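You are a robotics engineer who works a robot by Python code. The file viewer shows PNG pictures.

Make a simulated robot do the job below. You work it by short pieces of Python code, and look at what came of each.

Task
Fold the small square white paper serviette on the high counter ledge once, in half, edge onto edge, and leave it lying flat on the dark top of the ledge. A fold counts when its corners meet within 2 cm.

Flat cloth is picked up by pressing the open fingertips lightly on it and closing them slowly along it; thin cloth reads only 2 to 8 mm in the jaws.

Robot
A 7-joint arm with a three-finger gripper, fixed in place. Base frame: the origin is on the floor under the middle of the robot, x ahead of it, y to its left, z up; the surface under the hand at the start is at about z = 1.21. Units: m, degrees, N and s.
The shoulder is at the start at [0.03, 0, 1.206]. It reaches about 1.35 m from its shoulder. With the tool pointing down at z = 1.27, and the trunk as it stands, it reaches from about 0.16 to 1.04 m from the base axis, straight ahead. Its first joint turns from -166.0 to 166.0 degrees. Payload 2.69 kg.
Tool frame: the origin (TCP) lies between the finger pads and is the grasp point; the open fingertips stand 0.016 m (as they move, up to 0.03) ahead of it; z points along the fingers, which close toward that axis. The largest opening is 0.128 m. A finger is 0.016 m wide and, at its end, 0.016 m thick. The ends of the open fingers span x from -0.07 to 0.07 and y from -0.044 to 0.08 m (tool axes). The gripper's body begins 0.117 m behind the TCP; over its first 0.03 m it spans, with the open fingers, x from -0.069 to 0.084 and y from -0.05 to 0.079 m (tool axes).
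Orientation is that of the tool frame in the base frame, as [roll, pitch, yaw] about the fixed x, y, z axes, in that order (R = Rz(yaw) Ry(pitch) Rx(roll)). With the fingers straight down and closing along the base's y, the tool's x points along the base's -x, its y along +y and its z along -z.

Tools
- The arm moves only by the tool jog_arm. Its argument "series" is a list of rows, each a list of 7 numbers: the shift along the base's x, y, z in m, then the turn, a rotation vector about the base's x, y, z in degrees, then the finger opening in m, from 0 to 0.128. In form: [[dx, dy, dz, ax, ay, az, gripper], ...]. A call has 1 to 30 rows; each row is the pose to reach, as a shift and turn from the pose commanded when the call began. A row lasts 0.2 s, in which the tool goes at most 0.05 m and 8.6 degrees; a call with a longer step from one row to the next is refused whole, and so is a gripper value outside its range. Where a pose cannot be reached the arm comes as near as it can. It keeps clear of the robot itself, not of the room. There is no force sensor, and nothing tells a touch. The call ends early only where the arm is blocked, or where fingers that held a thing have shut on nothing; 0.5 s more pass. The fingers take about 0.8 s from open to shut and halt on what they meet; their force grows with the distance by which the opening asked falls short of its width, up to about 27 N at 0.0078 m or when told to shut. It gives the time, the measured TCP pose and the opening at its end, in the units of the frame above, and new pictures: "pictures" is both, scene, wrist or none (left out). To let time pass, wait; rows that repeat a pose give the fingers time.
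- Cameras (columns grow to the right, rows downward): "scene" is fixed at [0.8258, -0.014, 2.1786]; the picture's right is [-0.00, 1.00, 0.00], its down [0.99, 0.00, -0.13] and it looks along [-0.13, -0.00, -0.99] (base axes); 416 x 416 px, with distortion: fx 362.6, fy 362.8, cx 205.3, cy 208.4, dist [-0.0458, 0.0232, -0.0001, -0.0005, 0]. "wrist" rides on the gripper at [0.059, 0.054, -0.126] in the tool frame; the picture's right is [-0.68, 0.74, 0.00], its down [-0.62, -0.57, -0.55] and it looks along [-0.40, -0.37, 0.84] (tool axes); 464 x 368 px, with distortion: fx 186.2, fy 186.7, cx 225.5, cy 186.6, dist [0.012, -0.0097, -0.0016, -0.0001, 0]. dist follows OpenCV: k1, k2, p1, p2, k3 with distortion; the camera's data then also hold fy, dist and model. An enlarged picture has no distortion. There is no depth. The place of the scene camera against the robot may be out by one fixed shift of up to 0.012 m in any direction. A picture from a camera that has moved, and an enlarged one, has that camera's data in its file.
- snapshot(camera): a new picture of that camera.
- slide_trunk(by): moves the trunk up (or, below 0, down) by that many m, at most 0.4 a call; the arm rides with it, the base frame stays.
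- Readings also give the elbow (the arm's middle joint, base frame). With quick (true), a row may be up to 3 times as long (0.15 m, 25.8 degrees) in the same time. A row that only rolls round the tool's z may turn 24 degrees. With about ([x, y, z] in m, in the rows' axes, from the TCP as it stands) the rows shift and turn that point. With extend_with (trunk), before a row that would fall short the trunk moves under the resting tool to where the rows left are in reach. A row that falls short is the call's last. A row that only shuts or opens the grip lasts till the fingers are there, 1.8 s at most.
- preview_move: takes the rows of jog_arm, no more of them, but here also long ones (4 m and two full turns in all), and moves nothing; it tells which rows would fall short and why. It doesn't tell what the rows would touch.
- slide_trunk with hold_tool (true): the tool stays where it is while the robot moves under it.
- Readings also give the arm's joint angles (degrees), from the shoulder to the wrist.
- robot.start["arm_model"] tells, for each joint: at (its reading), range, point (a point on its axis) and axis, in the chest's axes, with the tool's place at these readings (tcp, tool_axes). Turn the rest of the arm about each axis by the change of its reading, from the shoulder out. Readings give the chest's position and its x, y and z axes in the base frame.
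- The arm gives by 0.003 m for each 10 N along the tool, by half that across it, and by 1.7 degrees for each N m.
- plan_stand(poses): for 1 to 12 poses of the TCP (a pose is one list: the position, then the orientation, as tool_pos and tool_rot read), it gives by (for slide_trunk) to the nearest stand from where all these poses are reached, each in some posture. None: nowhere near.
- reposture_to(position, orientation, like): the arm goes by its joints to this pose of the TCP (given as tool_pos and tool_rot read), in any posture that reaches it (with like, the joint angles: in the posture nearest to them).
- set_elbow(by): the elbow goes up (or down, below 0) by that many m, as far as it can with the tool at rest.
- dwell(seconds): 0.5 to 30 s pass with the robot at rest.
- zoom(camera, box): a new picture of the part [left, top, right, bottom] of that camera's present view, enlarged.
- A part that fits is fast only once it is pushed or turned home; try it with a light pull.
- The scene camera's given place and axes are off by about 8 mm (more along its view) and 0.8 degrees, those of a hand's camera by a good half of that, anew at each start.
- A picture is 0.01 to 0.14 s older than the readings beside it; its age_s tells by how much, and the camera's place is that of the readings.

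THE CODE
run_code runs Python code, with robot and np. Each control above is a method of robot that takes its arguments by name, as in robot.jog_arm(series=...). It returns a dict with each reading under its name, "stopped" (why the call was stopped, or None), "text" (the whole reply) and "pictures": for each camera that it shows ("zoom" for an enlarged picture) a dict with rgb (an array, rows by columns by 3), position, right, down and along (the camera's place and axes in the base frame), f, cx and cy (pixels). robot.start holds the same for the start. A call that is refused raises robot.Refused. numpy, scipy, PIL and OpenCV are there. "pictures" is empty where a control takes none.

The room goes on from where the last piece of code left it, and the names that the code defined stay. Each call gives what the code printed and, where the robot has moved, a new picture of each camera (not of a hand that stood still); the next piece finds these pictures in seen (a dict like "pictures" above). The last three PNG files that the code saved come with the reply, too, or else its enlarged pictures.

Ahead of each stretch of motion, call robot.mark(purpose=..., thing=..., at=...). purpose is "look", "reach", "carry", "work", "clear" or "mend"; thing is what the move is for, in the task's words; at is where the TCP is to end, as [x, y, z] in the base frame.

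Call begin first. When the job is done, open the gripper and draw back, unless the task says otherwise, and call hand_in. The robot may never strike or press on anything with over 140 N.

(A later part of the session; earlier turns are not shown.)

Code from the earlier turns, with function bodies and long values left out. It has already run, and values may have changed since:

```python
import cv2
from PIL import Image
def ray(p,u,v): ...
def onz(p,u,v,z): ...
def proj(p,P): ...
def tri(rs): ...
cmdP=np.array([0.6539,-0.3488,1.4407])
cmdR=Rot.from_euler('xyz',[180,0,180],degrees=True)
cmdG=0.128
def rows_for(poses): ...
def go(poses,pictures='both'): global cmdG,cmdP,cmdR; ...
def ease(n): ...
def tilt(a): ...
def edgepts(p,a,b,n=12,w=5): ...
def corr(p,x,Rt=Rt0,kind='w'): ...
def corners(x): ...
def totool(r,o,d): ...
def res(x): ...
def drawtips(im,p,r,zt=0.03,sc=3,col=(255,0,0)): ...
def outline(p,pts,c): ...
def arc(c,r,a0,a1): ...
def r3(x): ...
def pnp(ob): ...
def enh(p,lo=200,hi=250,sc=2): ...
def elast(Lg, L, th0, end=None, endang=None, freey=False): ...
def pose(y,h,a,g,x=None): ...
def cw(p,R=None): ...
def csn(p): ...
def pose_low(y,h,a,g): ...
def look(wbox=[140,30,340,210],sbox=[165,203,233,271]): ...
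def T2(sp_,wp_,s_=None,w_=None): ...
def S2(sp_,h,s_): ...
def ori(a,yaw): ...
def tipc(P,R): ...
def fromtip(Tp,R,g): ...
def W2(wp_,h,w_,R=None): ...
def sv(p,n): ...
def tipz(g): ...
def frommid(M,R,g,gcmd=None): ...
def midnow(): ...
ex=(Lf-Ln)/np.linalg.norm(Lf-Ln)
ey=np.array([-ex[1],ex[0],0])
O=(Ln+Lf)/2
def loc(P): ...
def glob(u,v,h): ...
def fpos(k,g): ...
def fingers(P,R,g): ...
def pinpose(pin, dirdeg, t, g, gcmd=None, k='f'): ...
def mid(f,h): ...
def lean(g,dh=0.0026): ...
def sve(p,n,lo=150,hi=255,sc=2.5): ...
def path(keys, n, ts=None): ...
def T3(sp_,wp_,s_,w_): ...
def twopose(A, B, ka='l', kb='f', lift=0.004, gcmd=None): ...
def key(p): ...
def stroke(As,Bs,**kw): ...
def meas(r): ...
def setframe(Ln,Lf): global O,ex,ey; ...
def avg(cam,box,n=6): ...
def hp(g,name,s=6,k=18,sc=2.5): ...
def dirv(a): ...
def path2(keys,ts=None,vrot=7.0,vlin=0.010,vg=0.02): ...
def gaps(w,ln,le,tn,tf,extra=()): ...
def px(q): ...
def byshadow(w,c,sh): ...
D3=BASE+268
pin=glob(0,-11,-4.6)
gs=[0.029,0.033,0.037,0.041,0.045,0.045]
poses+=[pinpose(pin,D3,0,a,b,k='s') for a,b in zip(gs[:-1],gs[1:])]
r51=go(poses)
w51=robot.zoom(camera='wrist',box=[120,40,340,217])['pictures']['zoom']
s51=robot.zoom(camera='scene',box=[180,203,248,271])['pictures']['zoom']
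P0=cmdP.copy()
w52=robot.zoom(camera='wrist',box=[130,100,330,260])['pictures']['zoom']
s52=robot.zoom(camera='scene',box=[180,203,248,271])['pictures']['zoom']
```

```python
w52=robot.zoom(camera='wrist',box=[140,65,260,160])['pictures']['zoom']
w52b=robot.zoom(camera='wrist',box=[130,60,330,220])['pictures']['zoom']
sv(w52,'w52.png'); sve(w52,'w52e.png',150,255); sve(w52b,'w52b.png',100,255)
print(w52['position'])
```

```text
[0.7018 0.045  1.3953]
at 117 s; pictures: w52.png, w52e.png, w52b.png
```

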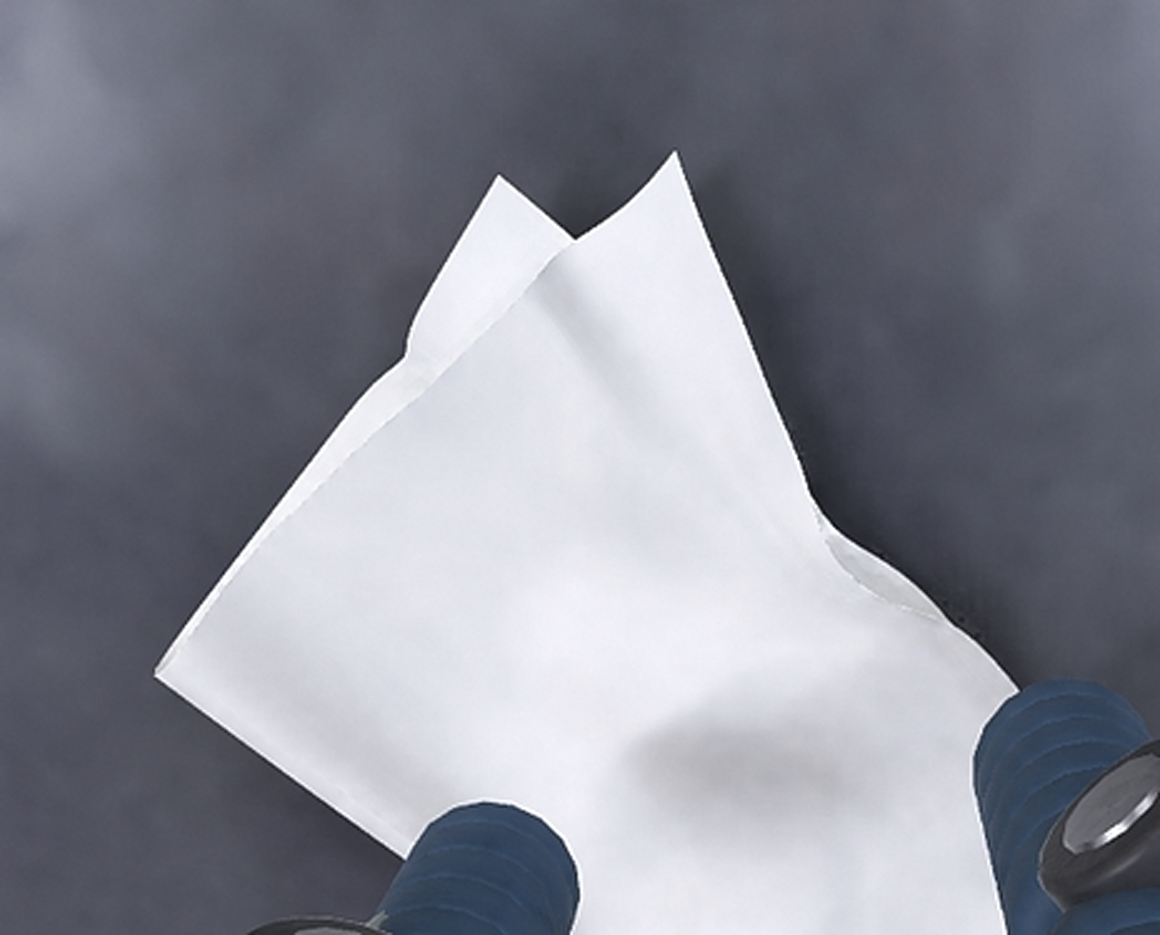

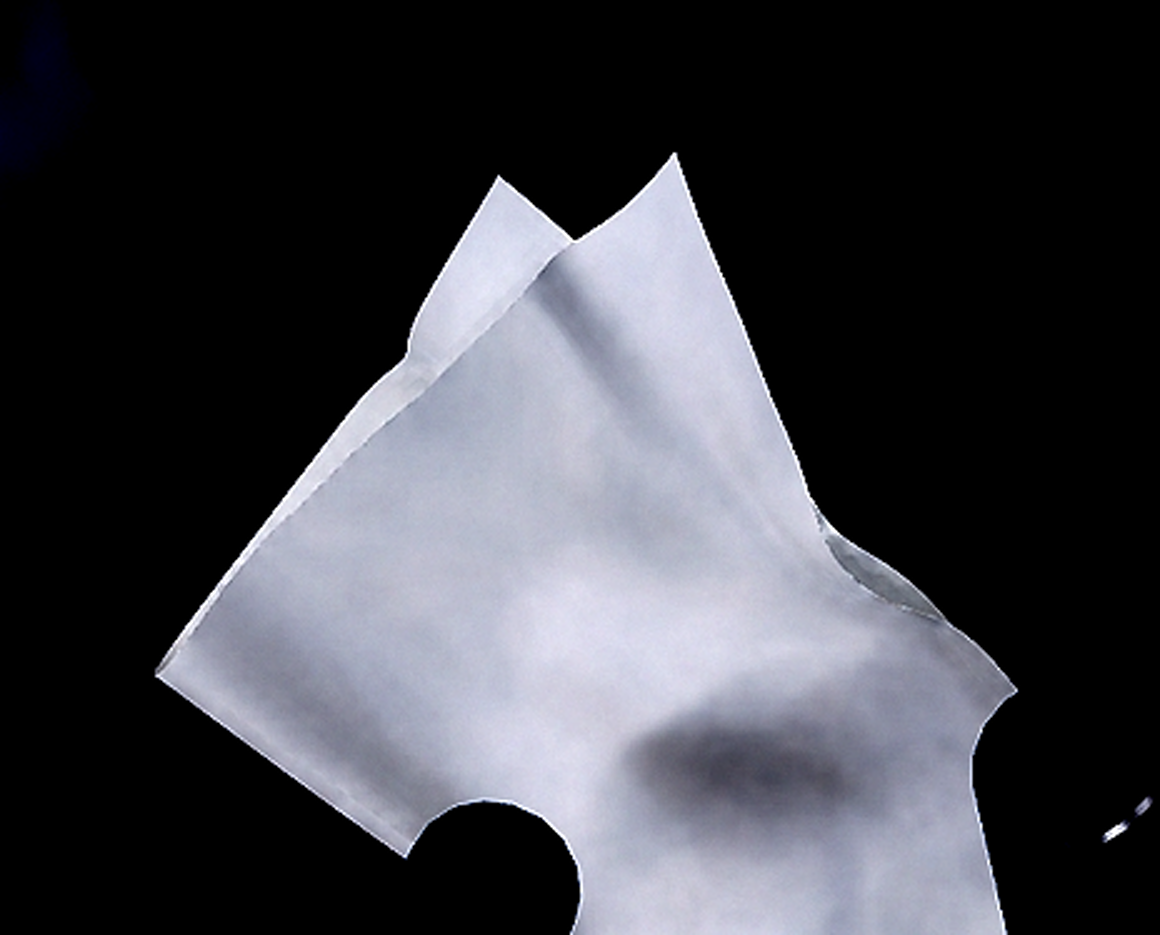

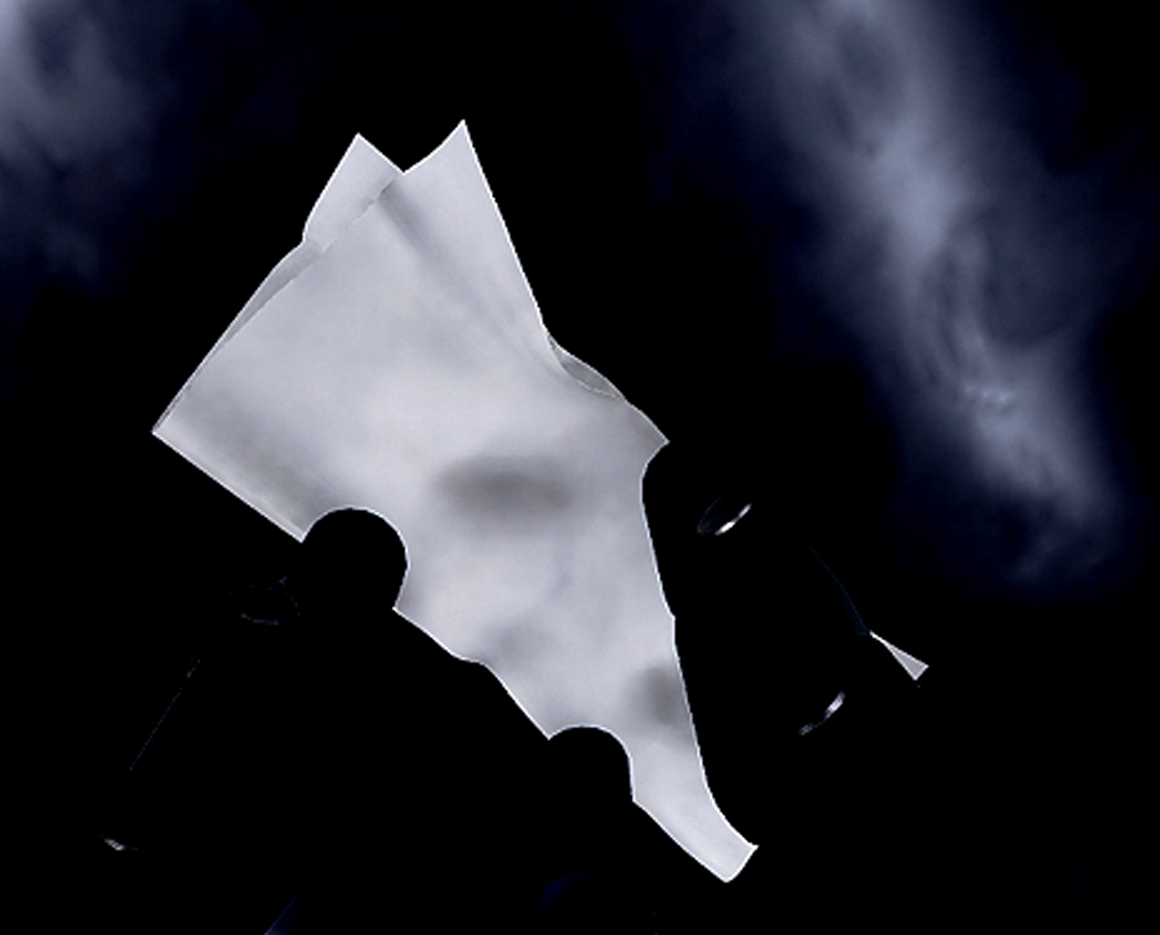

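```python
pts={'low near':(499,175),'top near':(676,151),'cross':(576,240),'low kink':(407,355),'top edge a':(430,383),'top edge b':(300,505),'fold near':(155,674),'fold 2':(405,857),'top edge kink':(815,505),'e2':(945,620),'e3':(1018,690),'crease0':(540,275),'crease1':(660,420)}
for k,p in pts.items():
    print(k,[loc(W2(p,h,w52)) for h in (0,0.005,0.01)])
print('shadow',byshadow(w52,(676,151),(728,160)))
for k,p in {'top far':(928,666),'fold far':(727,881),'fold mid':(475,661),'f3':(550,737),'f4':(635,800),'f5':(396,608)}.items():
    print(k,[loc(W2(p,h,w52b)) for h in (0,0.005,0.01)])
sve(w52,'w52e.png',40,140)
```

```text
low near [array([-67. , -15.4,   0. ]), array([-66.7, -14.5,   5. ]), array([-66.4, -13.6,  10. ])]
top near [array([-57.3,  -2.7,   0. ]), array([-57.2,  -2.2,   5. ]), array([-57.2,  -1.6,  10. ])]
cross [array([-58.8, -14.3,   0. ]), array([-58.7, -13.5,   5. ]), array([-58.6, -12.7,  10. ])]
low kink [array([-63.5, -32.9,   0. ]), array([-63.3, -31.6,   5. ]), array([-63.1, -30.2,  10. ])]
top edge a [array([-60.4, -33.3,   0. ]), array([-60.3, -32. ,   5. ]), array([-60.2, -30.6,  10. ])]
top edge b [array([-62.4, -51.2,   0. ]), array([-62.2, -49.3,   5. ]), array([-62. , -47.5,  10. ])]
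fold near [array([-62.7, -75.6,   0. ]), array([-62.5, -73.1,   5. ]), array([-62.4, -70.6,  10. ])]
fold 2 [array([-32., -73.,   0.]), array([-32.7, -70.6,   5. ]), array([-33.4, -68.2,  10. ])]
top edge kink [array([-27.2, -15. ,   0. ]), array([-27.9, -14.1,   5. ]), array([-28.8, -13.3,  10. ])]
e2 [array([-10.1, -13.5,   0. ]), array([-11.3, -12.6,   5. ]), array([-12.6, -11.8,  10. ])]
e3 [array([  0.6, -12.8,   0. ]), array([ -1. , -12.1,   5. ]), array([ -2.5, -11.2,  10. ])]
crease0 [array([-59.2, -18.9,   0. ]), array([-59.2, -17.9,   5. ]), array([-59.1, -16.9,  10. ])]
crease1 [array([-43.1, -20.1,   0. ]), array([-43.5, -19.1,   5. ]), array([-43.8, -18.1,  10. ])]
shadow (array([-57.6,  -8.3, -53.6]), -0.17)
top far [array([69.3, -5.8,  0. ]), array([65.9, -5.3,  5. ]), array([62.4, -4.6, 10. ])]
fold far [array([ 85.1, -69.1,   0. ]), array([ 81.2, -66.7,   5. ]), array([ 77.4, -64.4,  10. ])]
fold mid [array([  7.1, -68.4,   0. ]), array([  5.4, -66.1,   5. ]), array([  3.6, -63.8,  10. ])]
f3 [array([ 30. , -70.4,   0. ]), array([ 27.6, -68. ,   5. ]), array([ 25.2, -65.7,  10. ])]
f4 [array([ 54. , -68.7,   0. ]), array([ 51. , -66.4,   5. ]), array([ 47.9, -64. ,  10. ])]
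f5 [array([-11.2, -70.8,   0. ]), array([-12.4, -68.4,   5. ]), array([-13.6, -66. ,  10. ])]
at 117 s; pictures: w52e.png
```

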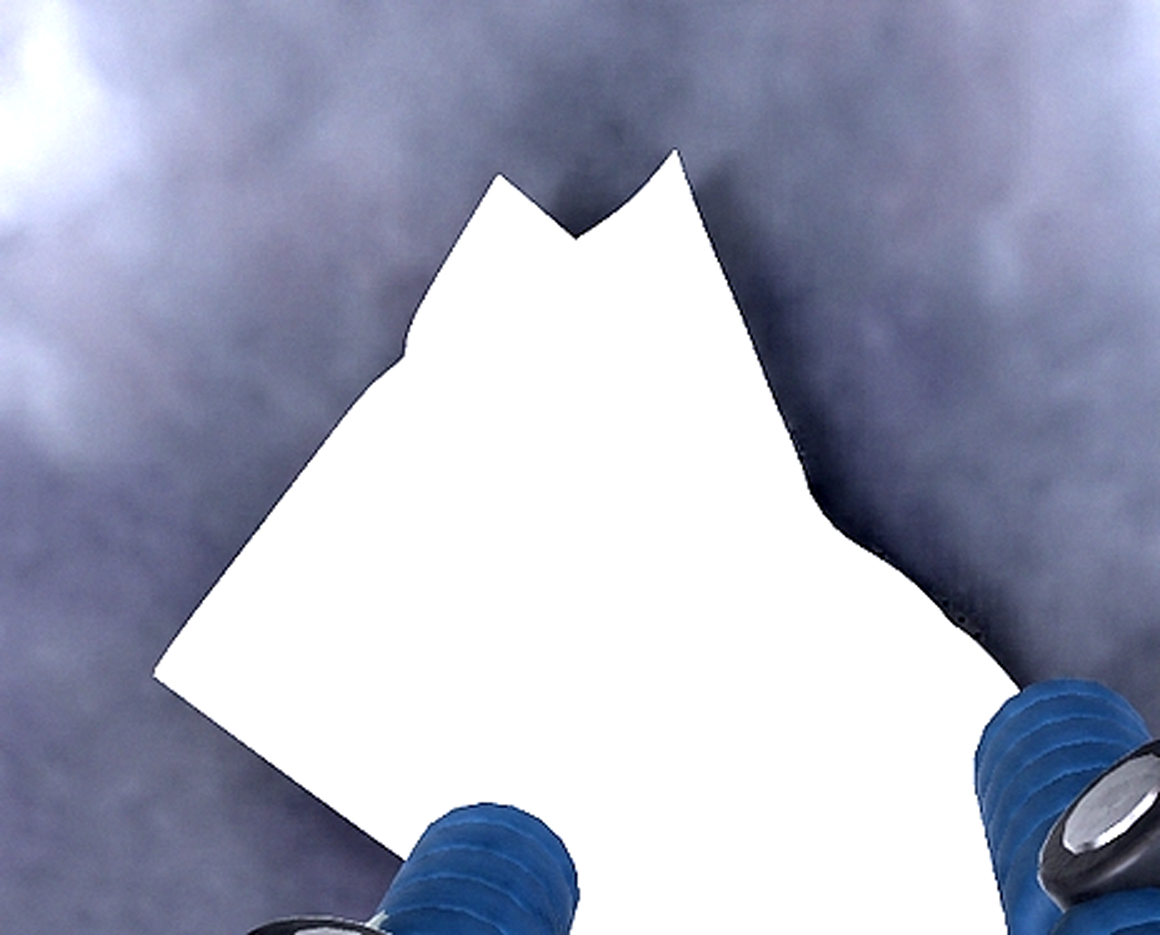

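```python
Pt=np.array([0.655,-0.075,1.275])
robot.mark(purpose='clear',thing='paper serviette',at=[float(x) for x in Pt])
r53=go(path2([key((Pt,cmdR,cmdG))],vlin=0.03))
s53=robot.zoom(camera='scene',box=[180,203,248,271])['pictures']['zoom']
sv(s53,'s53.png')
```

```text
clock: 118.6
tool_pos: [0.6521, -0.076, 1.2747]
tool_rot: [-179.9, 0.1, -169.4]
gripper_width: 0.0453
joint angles: [6.9, -1.0, 23.4, 91.4, -0.1, 65.9, -17.5]
elbow: [0.1728, -0.018, 1.7188]
joints allow a turn about the tool's z of: [190.0, -150.0]
trunk travel left (down, up): [-0.153, 0.197]
chest position: [0.0008, 0.0001, 1.2048]
chest axes: [[1.0, 0.0001, -0.0003], [-0.0001, 1.0, -0.0001], [0.0003, 0.0001, 1.0]]
stopped None cmd [ 0.655 -0.075  1.275] err [-0.0029 -0.001  -0.0003]
at 119 s; pictures: scene, wrist, s53.png
```

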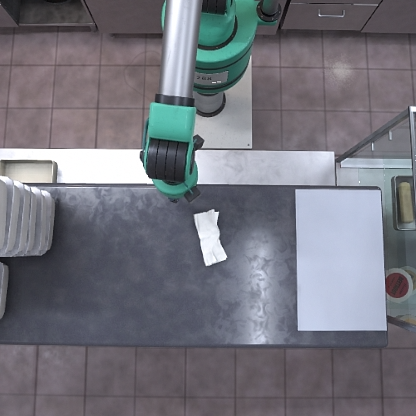

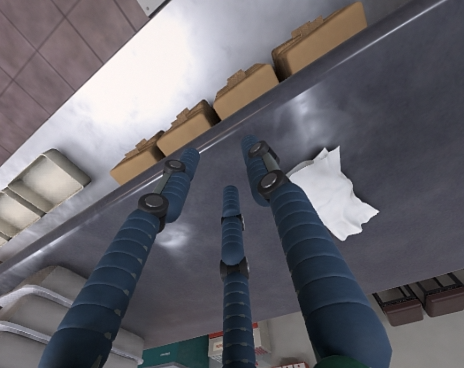

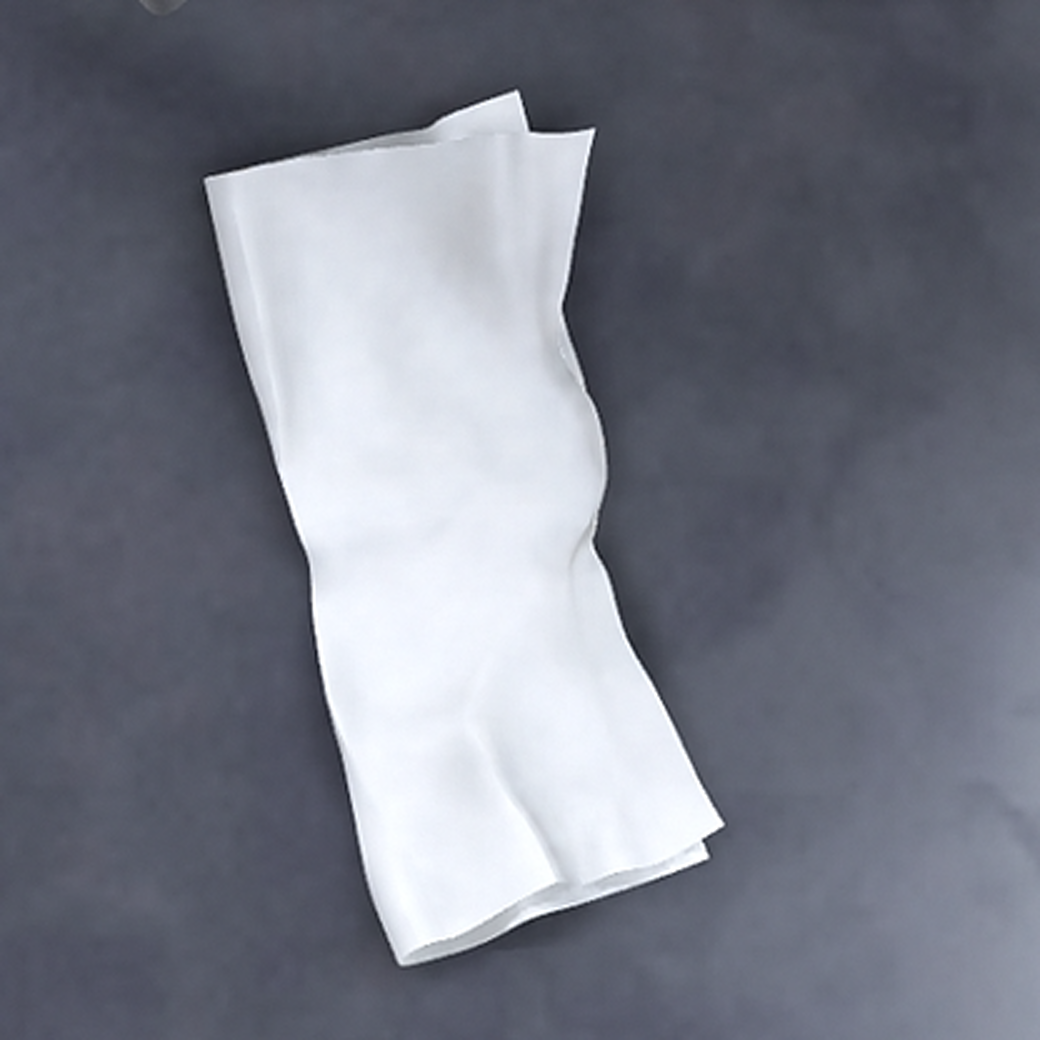

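```python
w53=robot.zoom(camera='wrist',box=[268,138,400,244])['pictures']['zoom']
w53n=robot.zoom(camera='wrist',box=[280,135,358,197])['pictures']['zoom']
sv(w53,'w53.png'); sve(w53n,'w53n.png',40,230); sve(s53,'s53e.png',170,255)
```

```text
at 119 s; pictures: w53.png, w53n.png, s53e.png
```

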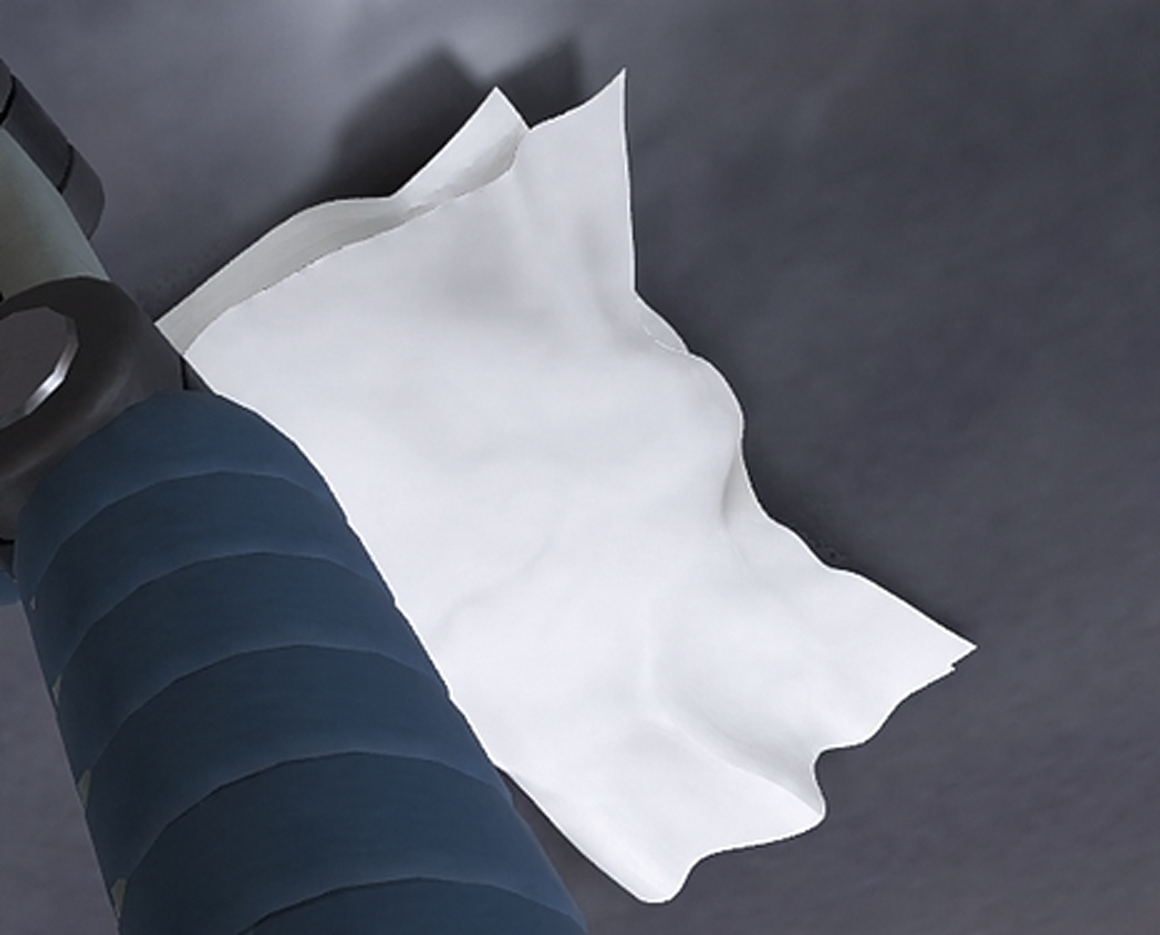

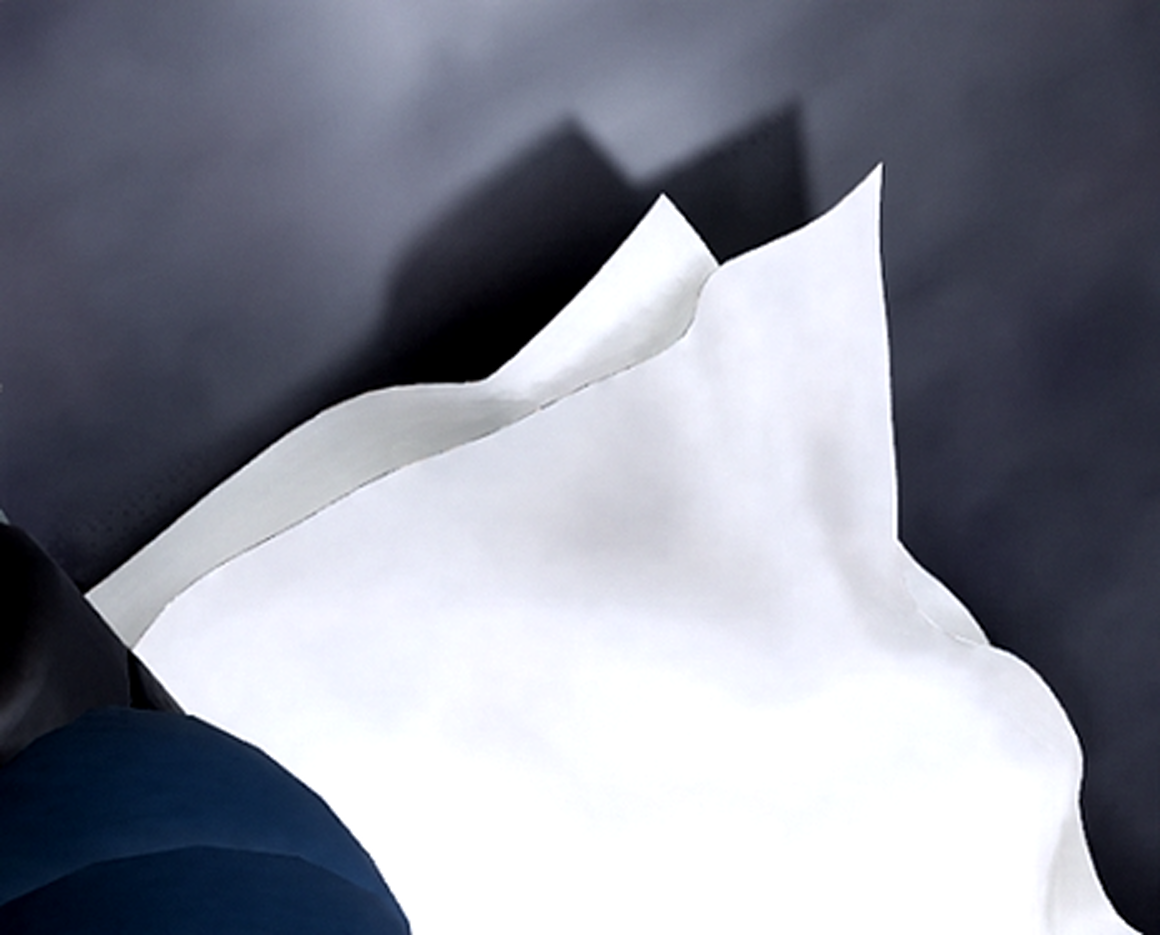

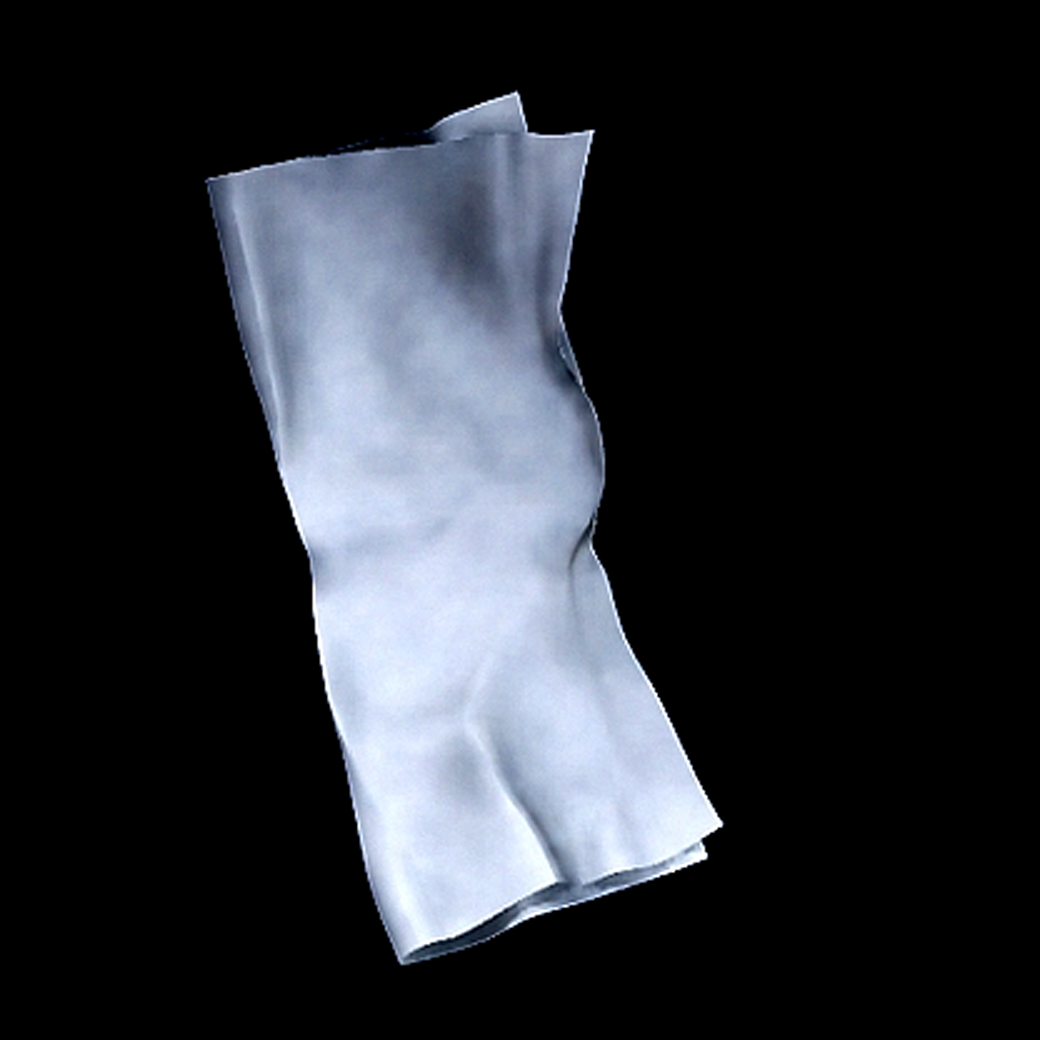

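```python
pp={'low near':((518,91),(497,87)),'top near':((595,128),(624,68)),'top far':((724,825),(977,647)),'low far':((709,856),(956,669)),'ridge far':((556,882),(822,820)),'fold far':((402,962),(660,902)),'low kink':((432,127),(392,196)),'edge kink':((563,305),(636,290))}
res={}
for k,(a,b) in pp.items():
    res[k]=T3(a,b,s53,w53); print(k,res[k], loc(S2(a,0.003,s53)))
print('near',np.linalg.norm(res['low near'][0]-res['top near'][0]),'far',np.linalg.norm(res['low far'][0]-res['top far'][0]))
# heights by mirror image in the ledge top
def bymirror(w,c,m):
    best=None
    for h in np.arange(0,0.03,0.0002):
        a=onz(cw(w),*px(c),1.2105+h); b=onz(cw(w),*px(m),1.2105-h); e=np.linalg.norm((a-b)[:2])
        if best is None or e<best[0]: best=(e,loc(a))
    return best
print(bymirror(w53n,(663,193),(570,116)),bymirror(w53n,(882,162),(798,98)))
```

```text
low near (array([-67. , -13.7,   8. ]), np.float64(0.0004)) [-67.6 -13.3   3. ]
top near (array([-57.9,  -1.7,   6.4]), np.float64(0.0006)) [-58.3  -1.2   3. ]
top far (array([66.8, -5. ,  2.9]), np.float64(0.0003)) [66.9 -4.8  3. ]
low far (array([71.7, -8.6,  1.1]), np.float64(0.0003)) [71.6 -8.6  3. ]
ridge far (array([ 70.3, -36.3,  14.5]), np.float64(0.0005)) [ 70.5 -35.8   3. ]
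fold far (array([ 78.5, -64.2,   9.4]), np.float64(0.0018)) [ 78.5 -65.    3. ]
low kink (array([-63.7, -29.8,   9. ]), np.float64(0.0)) [-64.4 -29.7   3. ]
edge kink (array([-28.3, -13.9,   5.6]), np.float64(0.0008)) [-28.5 -13.4   3. ]
near 15.144966160411188 far 6.341135544995081
(np.float64(0.00020491721654896899), array([-66.9, -13.9,   7.6])) (np.float64(0.00013525521553359114), array([-57.6,  -1.9,   6.2]))
at 119 s; pictures: none, as the robot has not moved
```

```python
print('fold near',T3((205,179),(155,674),s53,w52))
# near top edge heights: intersect wrist rays with the vertical sheet through the scene outline
def along(scene_pts,wrist_pts,w):
    sp=np.array(scene_pts,float); t=np.linspace(0,len(sp)-1,200); S=np.c_[np.interp(t,range(len(sp)),sp[:,0]),np.interp(t,range(len(sp)),sp[:,1])]
    for p in wrist_pts:
        c=[T3(tuple(q),p,s53,w) for q in S]; i=int(np.argmin([x[1] for x in c])); print(p,c[i])
print('top near edge'); along([(205,179),(240,171),(300,158),(380,149),(450,140),(490,131),(530,132),(570,134),(595,128)],[(135,648),(175,598),(280,533),(410,463),(540,407),(680,338),(712,272)],w53n)
print('open edge'); along([(595,128),(563,305),(585,385),(603,430),(607,475),(595,545),(610,580),(628,640),(655,690),(690,770),(724,825)],[(690,352),(725,378),(745,420),(748,470),(770,517),(830,567),(860,575),(920,612)],w53)
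m=(cv2.resize(s53['rgb'],None,fx=2.5,fy=2.5,interpolation=cv2.INTER_CUBIC).min(2)>165).astype(np.uint8)
c=max(cv2.findContours(m,cv2.RETR_EXTERNAL,cv2.CHAIN_APPROX_SIMPLE)[0],key=cv2.contourArea)
Q=np.array([loc(S2(tuple(p[0]),0.005,s53))[:2] for p in c],np.float32)
print('area',cv2.contourArea(Q)/22500,'hull',cv2.contourArea(cv2.convexHull(Q))/22500,cv2.minAreaRect(Q))
print('centre',glob(*cv2.minAreaRect(Q)[0],0))
```

```text
fold near (array([-62.6, -71.1,   9.1]), np.float64(0.0005))
top near edge
(135, 648) (array([-62.9, -60. ,  10.1]), np.float64(0.0001))
(175, 598) (array([-63.1, -55.8,   8.1]), np.float64(0.0002))
(280, 533) (array([-62.5, -47. ,   8.2]), np.float64(0.0002))
(410, 463) (array([-61.5, -37. ,   9. ]), np.float64(0.0002))
(540, 407) (array([-60.6, -28.1,  11.1]), np.float64(0.0002))
(680, 338) (array([-60.1, -18.8,  13.1]), np.float64(0.0))
(712, 272) (array([-59.7, -14.4,   8.4]), np.float64(0.0001))
open edge
(690, 352) (array([  2.2, -11.3, -12. ]), np.float64(0.0))
(725, 378) (array([-10.3, -12.3,   8.4]), np.float64(0.0))
(745, 420) (array([ 51.8,  -6.9, -43.8]), np.float64(0.0))
(748, 470) (array([ 21.5, -14.9,  -6.1]), np.float64(0.0))
(770, 517) (array([ 14.7, -17.4,   9.2]), np.float64(0.0006))
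(830, 567) (array([ 21.5, -16. ,  15.3]), np.float64(0.0))
(860, 575) (array([  8.7, -15.3,  29.1]), np.float64(0.0))
(920, 612) (array([  3.9, -14.1,  41.4]), np.float64(0.0))
area 0.3571248887153535 hull 0.41453910959381524 ((5.6747589111328125, -34.79816818237305), (145.15260314941406, 69.8464584350586), 1.5660595893859863)
centre [0.77676687 0.010233   1.2105    ]
at 119 s; pictures: none, as the robot has not moved
```

```python
import re
names=sorted([n for n in globals() if re.fullmatch(r's\d+[a-z]?',n) and isinstance(globals()[n],dict) and 'rgb' in globals()[n]],key=lambda n:int(re.findall(r'\d+',n)[0]))
tiles=[]
for n in names:
    s=globals()[n]; im=cv2.resize(s['rgb'],None,fx=2.5,fy=2.5,interpolation=cv2.INTER_CUBIC)
    m=(im.min(2)>165).astype(np.uint8)
    cs=cv2.findContours(m,cv2.RETR_EXTERNAL,cv2.CHAIN_APPROX_SIMPLE)[0]
    if not cs: continue
    c=max(cs,key=cv2.contourArea)
    Q=np.array([loc(S2(tuple(p[0]),0.005,s))[:2] for p in c[::3]],np.float32)
    a=cv2.contourArea(Q)/22500
    print(n,round(a,3),round(cv2.contourArea(cv2.convexHull(Q))/22500,3))
    if a>0.2:
        t=cv2.resize(s['rgb'],(380,380)).copy(); cv2.putText(t,n,(5,25),0,0.8,(255,255,0),2); tiles.append(t)
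tiles=tiles[-12:]
while len(tiles)%4: tiles.append(np.zeros((380,380,3),np.uint8))
Image.fromarray(np.vstack([np.hstack(tiles[i:i+4]) for i in range(0,len(tiles),4)])).save('hist.png')
```

```text
s6 0.474 0.556
s7 0.162 0.179
s8 0.346 0.432
s8b 0.338 0.425
s9 0.347 0.453
s10 0.28 0.451
s11 0.282 0.453
s12 0.283 0.453
s13 0.413 0.439
s14 0.233 0.256
s15 0.055 0.061
s18 0.055 0.062
s20 0.156 0.318
s21 0.115 0.144
s25 0.447 0.491
s29 0.116 0.167
s30 0.0 0.0
s31 0.085 0.094
s32 0.045 0.064
s33 0.126 0.152
s34 0.136 0.157
s35 0.117 0.142
s36 0.128 0.137
s37 0.087 0.114
s38 0.031 0.055
s39 0.215 0.237
s40 0.016 0.035
s41 0.171 0.294
s42 0.098 0.233
s43 0.017 0.018
s44 0.048 0.055
s45 0.047 0.063
s46 0.031 0.044
s47 0.043 0.056
s50 0.085 0.098
s51 0.06 0.069
s52 0.068 0.078
s53 0.357 0.413
at 119 s; pictures: hist.png
```

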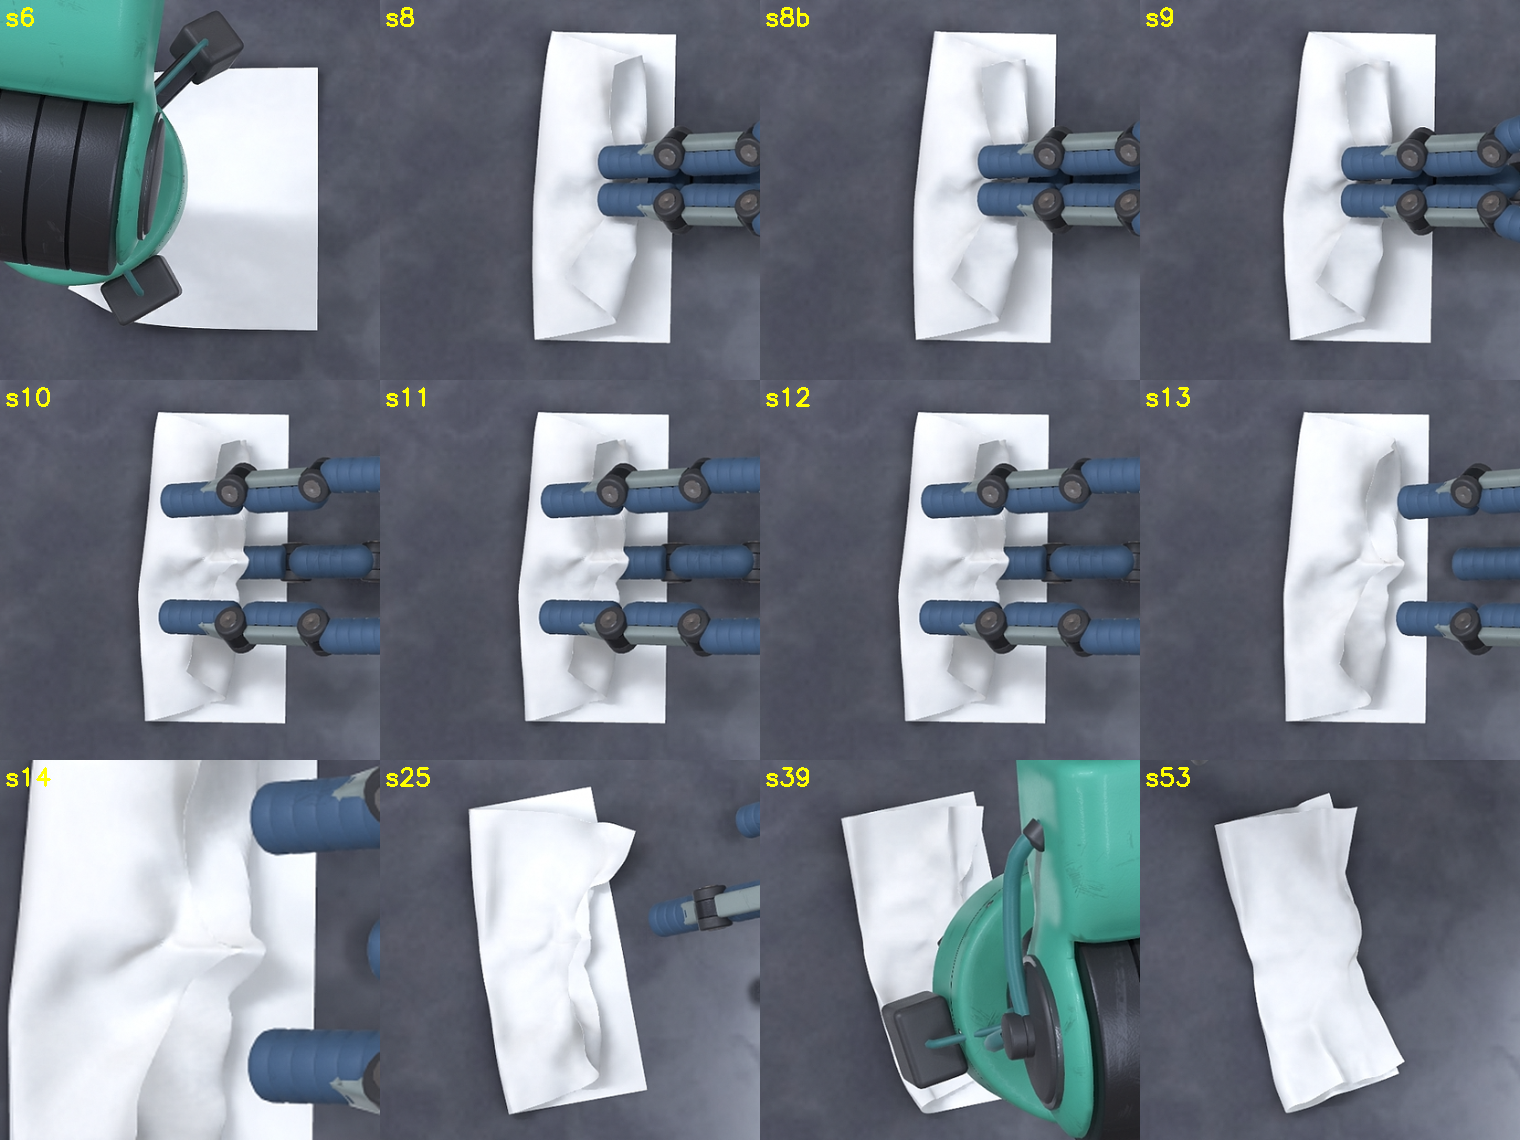

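```python
def outline(p,thr):
    im=cv2.resize(p['rgb'],None,fx=2.5,fy=2.5,interpolation=cv2.INTER_CUBIC); m=(im.min(2)>thr).astype(np.uint8)
    return max(cv2.findContours(m,cv2.RETR_EXTERNAL,cv2.CHAIN_APPROX_NONE)[0],key=cv2.contourArea)[:,0]
cs_=outline(s53,160)[::2]
hs=np.arange(0,0.031,0.001)
polys={i:np.array([loc(S2(tuple(p),h,s53))[:2] for p in cs_],np.float32) for i,h in enumerate(hs)}
def hgt(p,w):
    d=[cv2.pointPolygonTest(polys[i],tuple(float(x) for x in loc(W2(p,h,w))[:2]),True) for i,h in enumerate(hs)]
    i=int(np.argmin(np.abs(d))); return loc(W2(p,hs[i],w)),round(d[i],1)
for p in [(200,466),(250,503),(300,540),(398,610),(430,634),(460,658),(485,664),(510,692),(548,736),(636,801),(670,834),(700,861),(727,881)]: print('fold',hgt(p,w52b))
for p in [(720,262),(770,390),(815,505),(870,553),(945,620),(985,652),(1016,688)]: print('open',hgt(p,w52))
w53f=robot.zoom(camera='wrist',box=[310,178,388,244])['pictures']['zoom']; sve(w53f,'w53f.png',150,255)
sa=robot.zoom(camera='scene',box=[190,220,232,268])['pictures']['zoom']; sve(sa,'sa.png',190,255)
```

```text
fold (array([-53.5, -71.1,   7. ]), -0.1)
fold (array([-43.6, -70.8,   6. ]), 0.2)
fold (array([-33.1, -70.5,   5. ]), 0.1)
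fold (array([-11.6, -69. ,   4. ]), -0.1)
fold (array([ -4.4, -67.9,   5. ]), 0.3)
fold (array([  2.6, -67.2,   6. ]), 0.3)
fold (array([  8.5, -67.1,   1. ]), -0.3)
fold (array([ 16.4, -68.1,   1. ]), 0.0)
fold (array([ 27.7, -68.6,   4. ]), -0.1)
fold (array([ 53.7, -68.2,   1. ]), -0.2)
fold (array([ 64.1, -68. ,   3. ]), -0.0)
fold (array([ 72.1, -66.8,   6. ]), -0.1)
fold (array([ 79. , -65.3,   8. ]), -0.3)
open (array([-48.7,  -5.6,   6. ]), -0.0)
open (array([-38.3,  -9.8,   6. ]), -0.0)
open (array([-28.1, -14. ,   6. ]), 0.0)
open (array([-20.9, -13.6,   4. ]), 0.0)
open (array([-11.6, -12.4,   6. ]), -0.1)
open (array([ -6.4, -11.7,   6. ]), -0.0)
open (array([ -1.9, -11.8,   7. ]), -0.0)
at 119 s; pictures: w53f.png, sa.png
```

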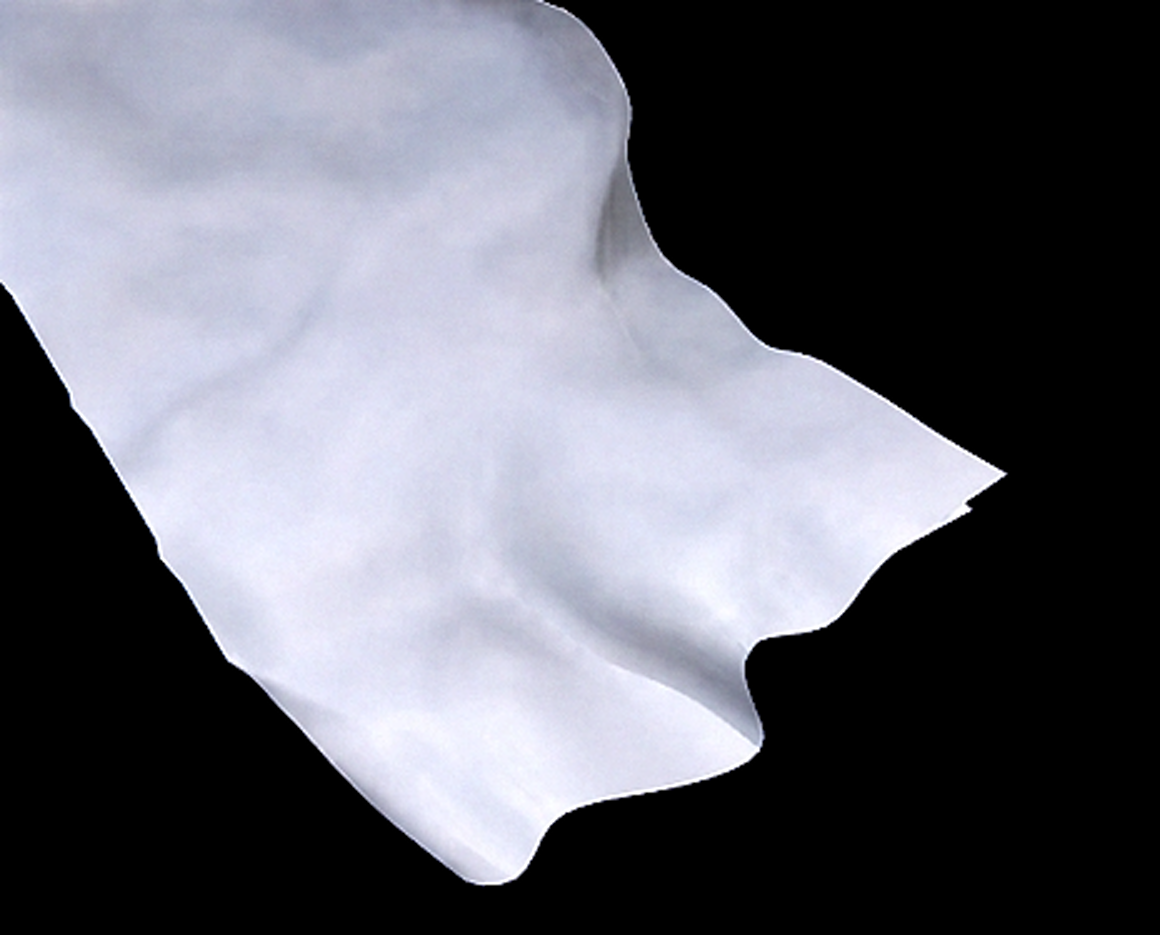

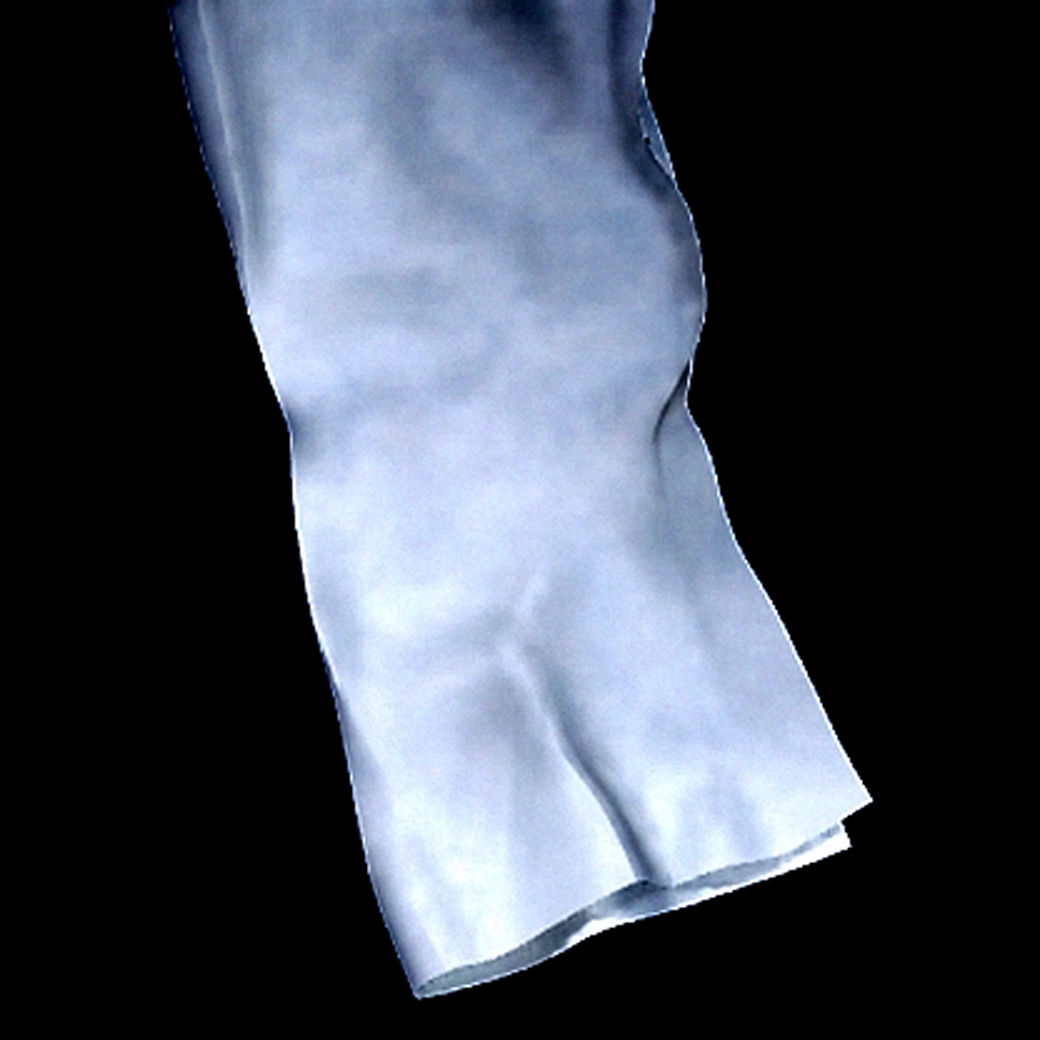

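```python
def rect(c,h=0.004,sc=3):
    us=np.arange(-95,95,1/sc); vs=np.arange(25,-90,-1/sc); U,V=np.meshgrid(us,vs)
    P=O+U[...,None]*ex/1000+V[...,None]*ey/1000+np.array([0,0,h]); D=P-np.array(c['position'])
    z=D@np.array(c['along']); x=D@np.array(c['right'])/z*c['f']+c['cx']; y=D@np.array(c['down'])/z*c['f']+c['cy']
    im=cv2.remap(c['rgb'],x.astype(np.float32),y.astype(np.float32),cv2.INTER_CUBIC).copy()
    for u in (-75,0,75): cv2.line(im,(int((u+95)*sc),0),(int((u+95)*sc),im.shape[0]),(255,0,0),1)
    for v in (0,-70): cv2.line(im,(0,int((25-v)*sc)),(im.shape[1],int((25-v)*sc)),(255,0,0),1)
    return im
T=[]
for n,rn in [('w45','r45'),('w46','r46'),('w47','r47'),('w48','r48'),('w49','r49'),('w50','r50'),('w51','r51'),('w52b','r52')]:
    c=dict(cw(globals()[n],meas(globals()[rn])[1])); c['rgb']=globals()[n]['rgb']; t=rect(c); cv2.putText(t,n,(5,25),0,0.8,(255,255,0),2); T.append(t)
c=dict(csn(s53)); c['rgb']=s53['rgb']; T.append(rect(c))
Image.fromarray(np.vstack([np.hstack(T[i:i+3]) for i in range(0,9,3)])).save('hist.png')
```

```text
at 119 s; pictures: hist.png
```

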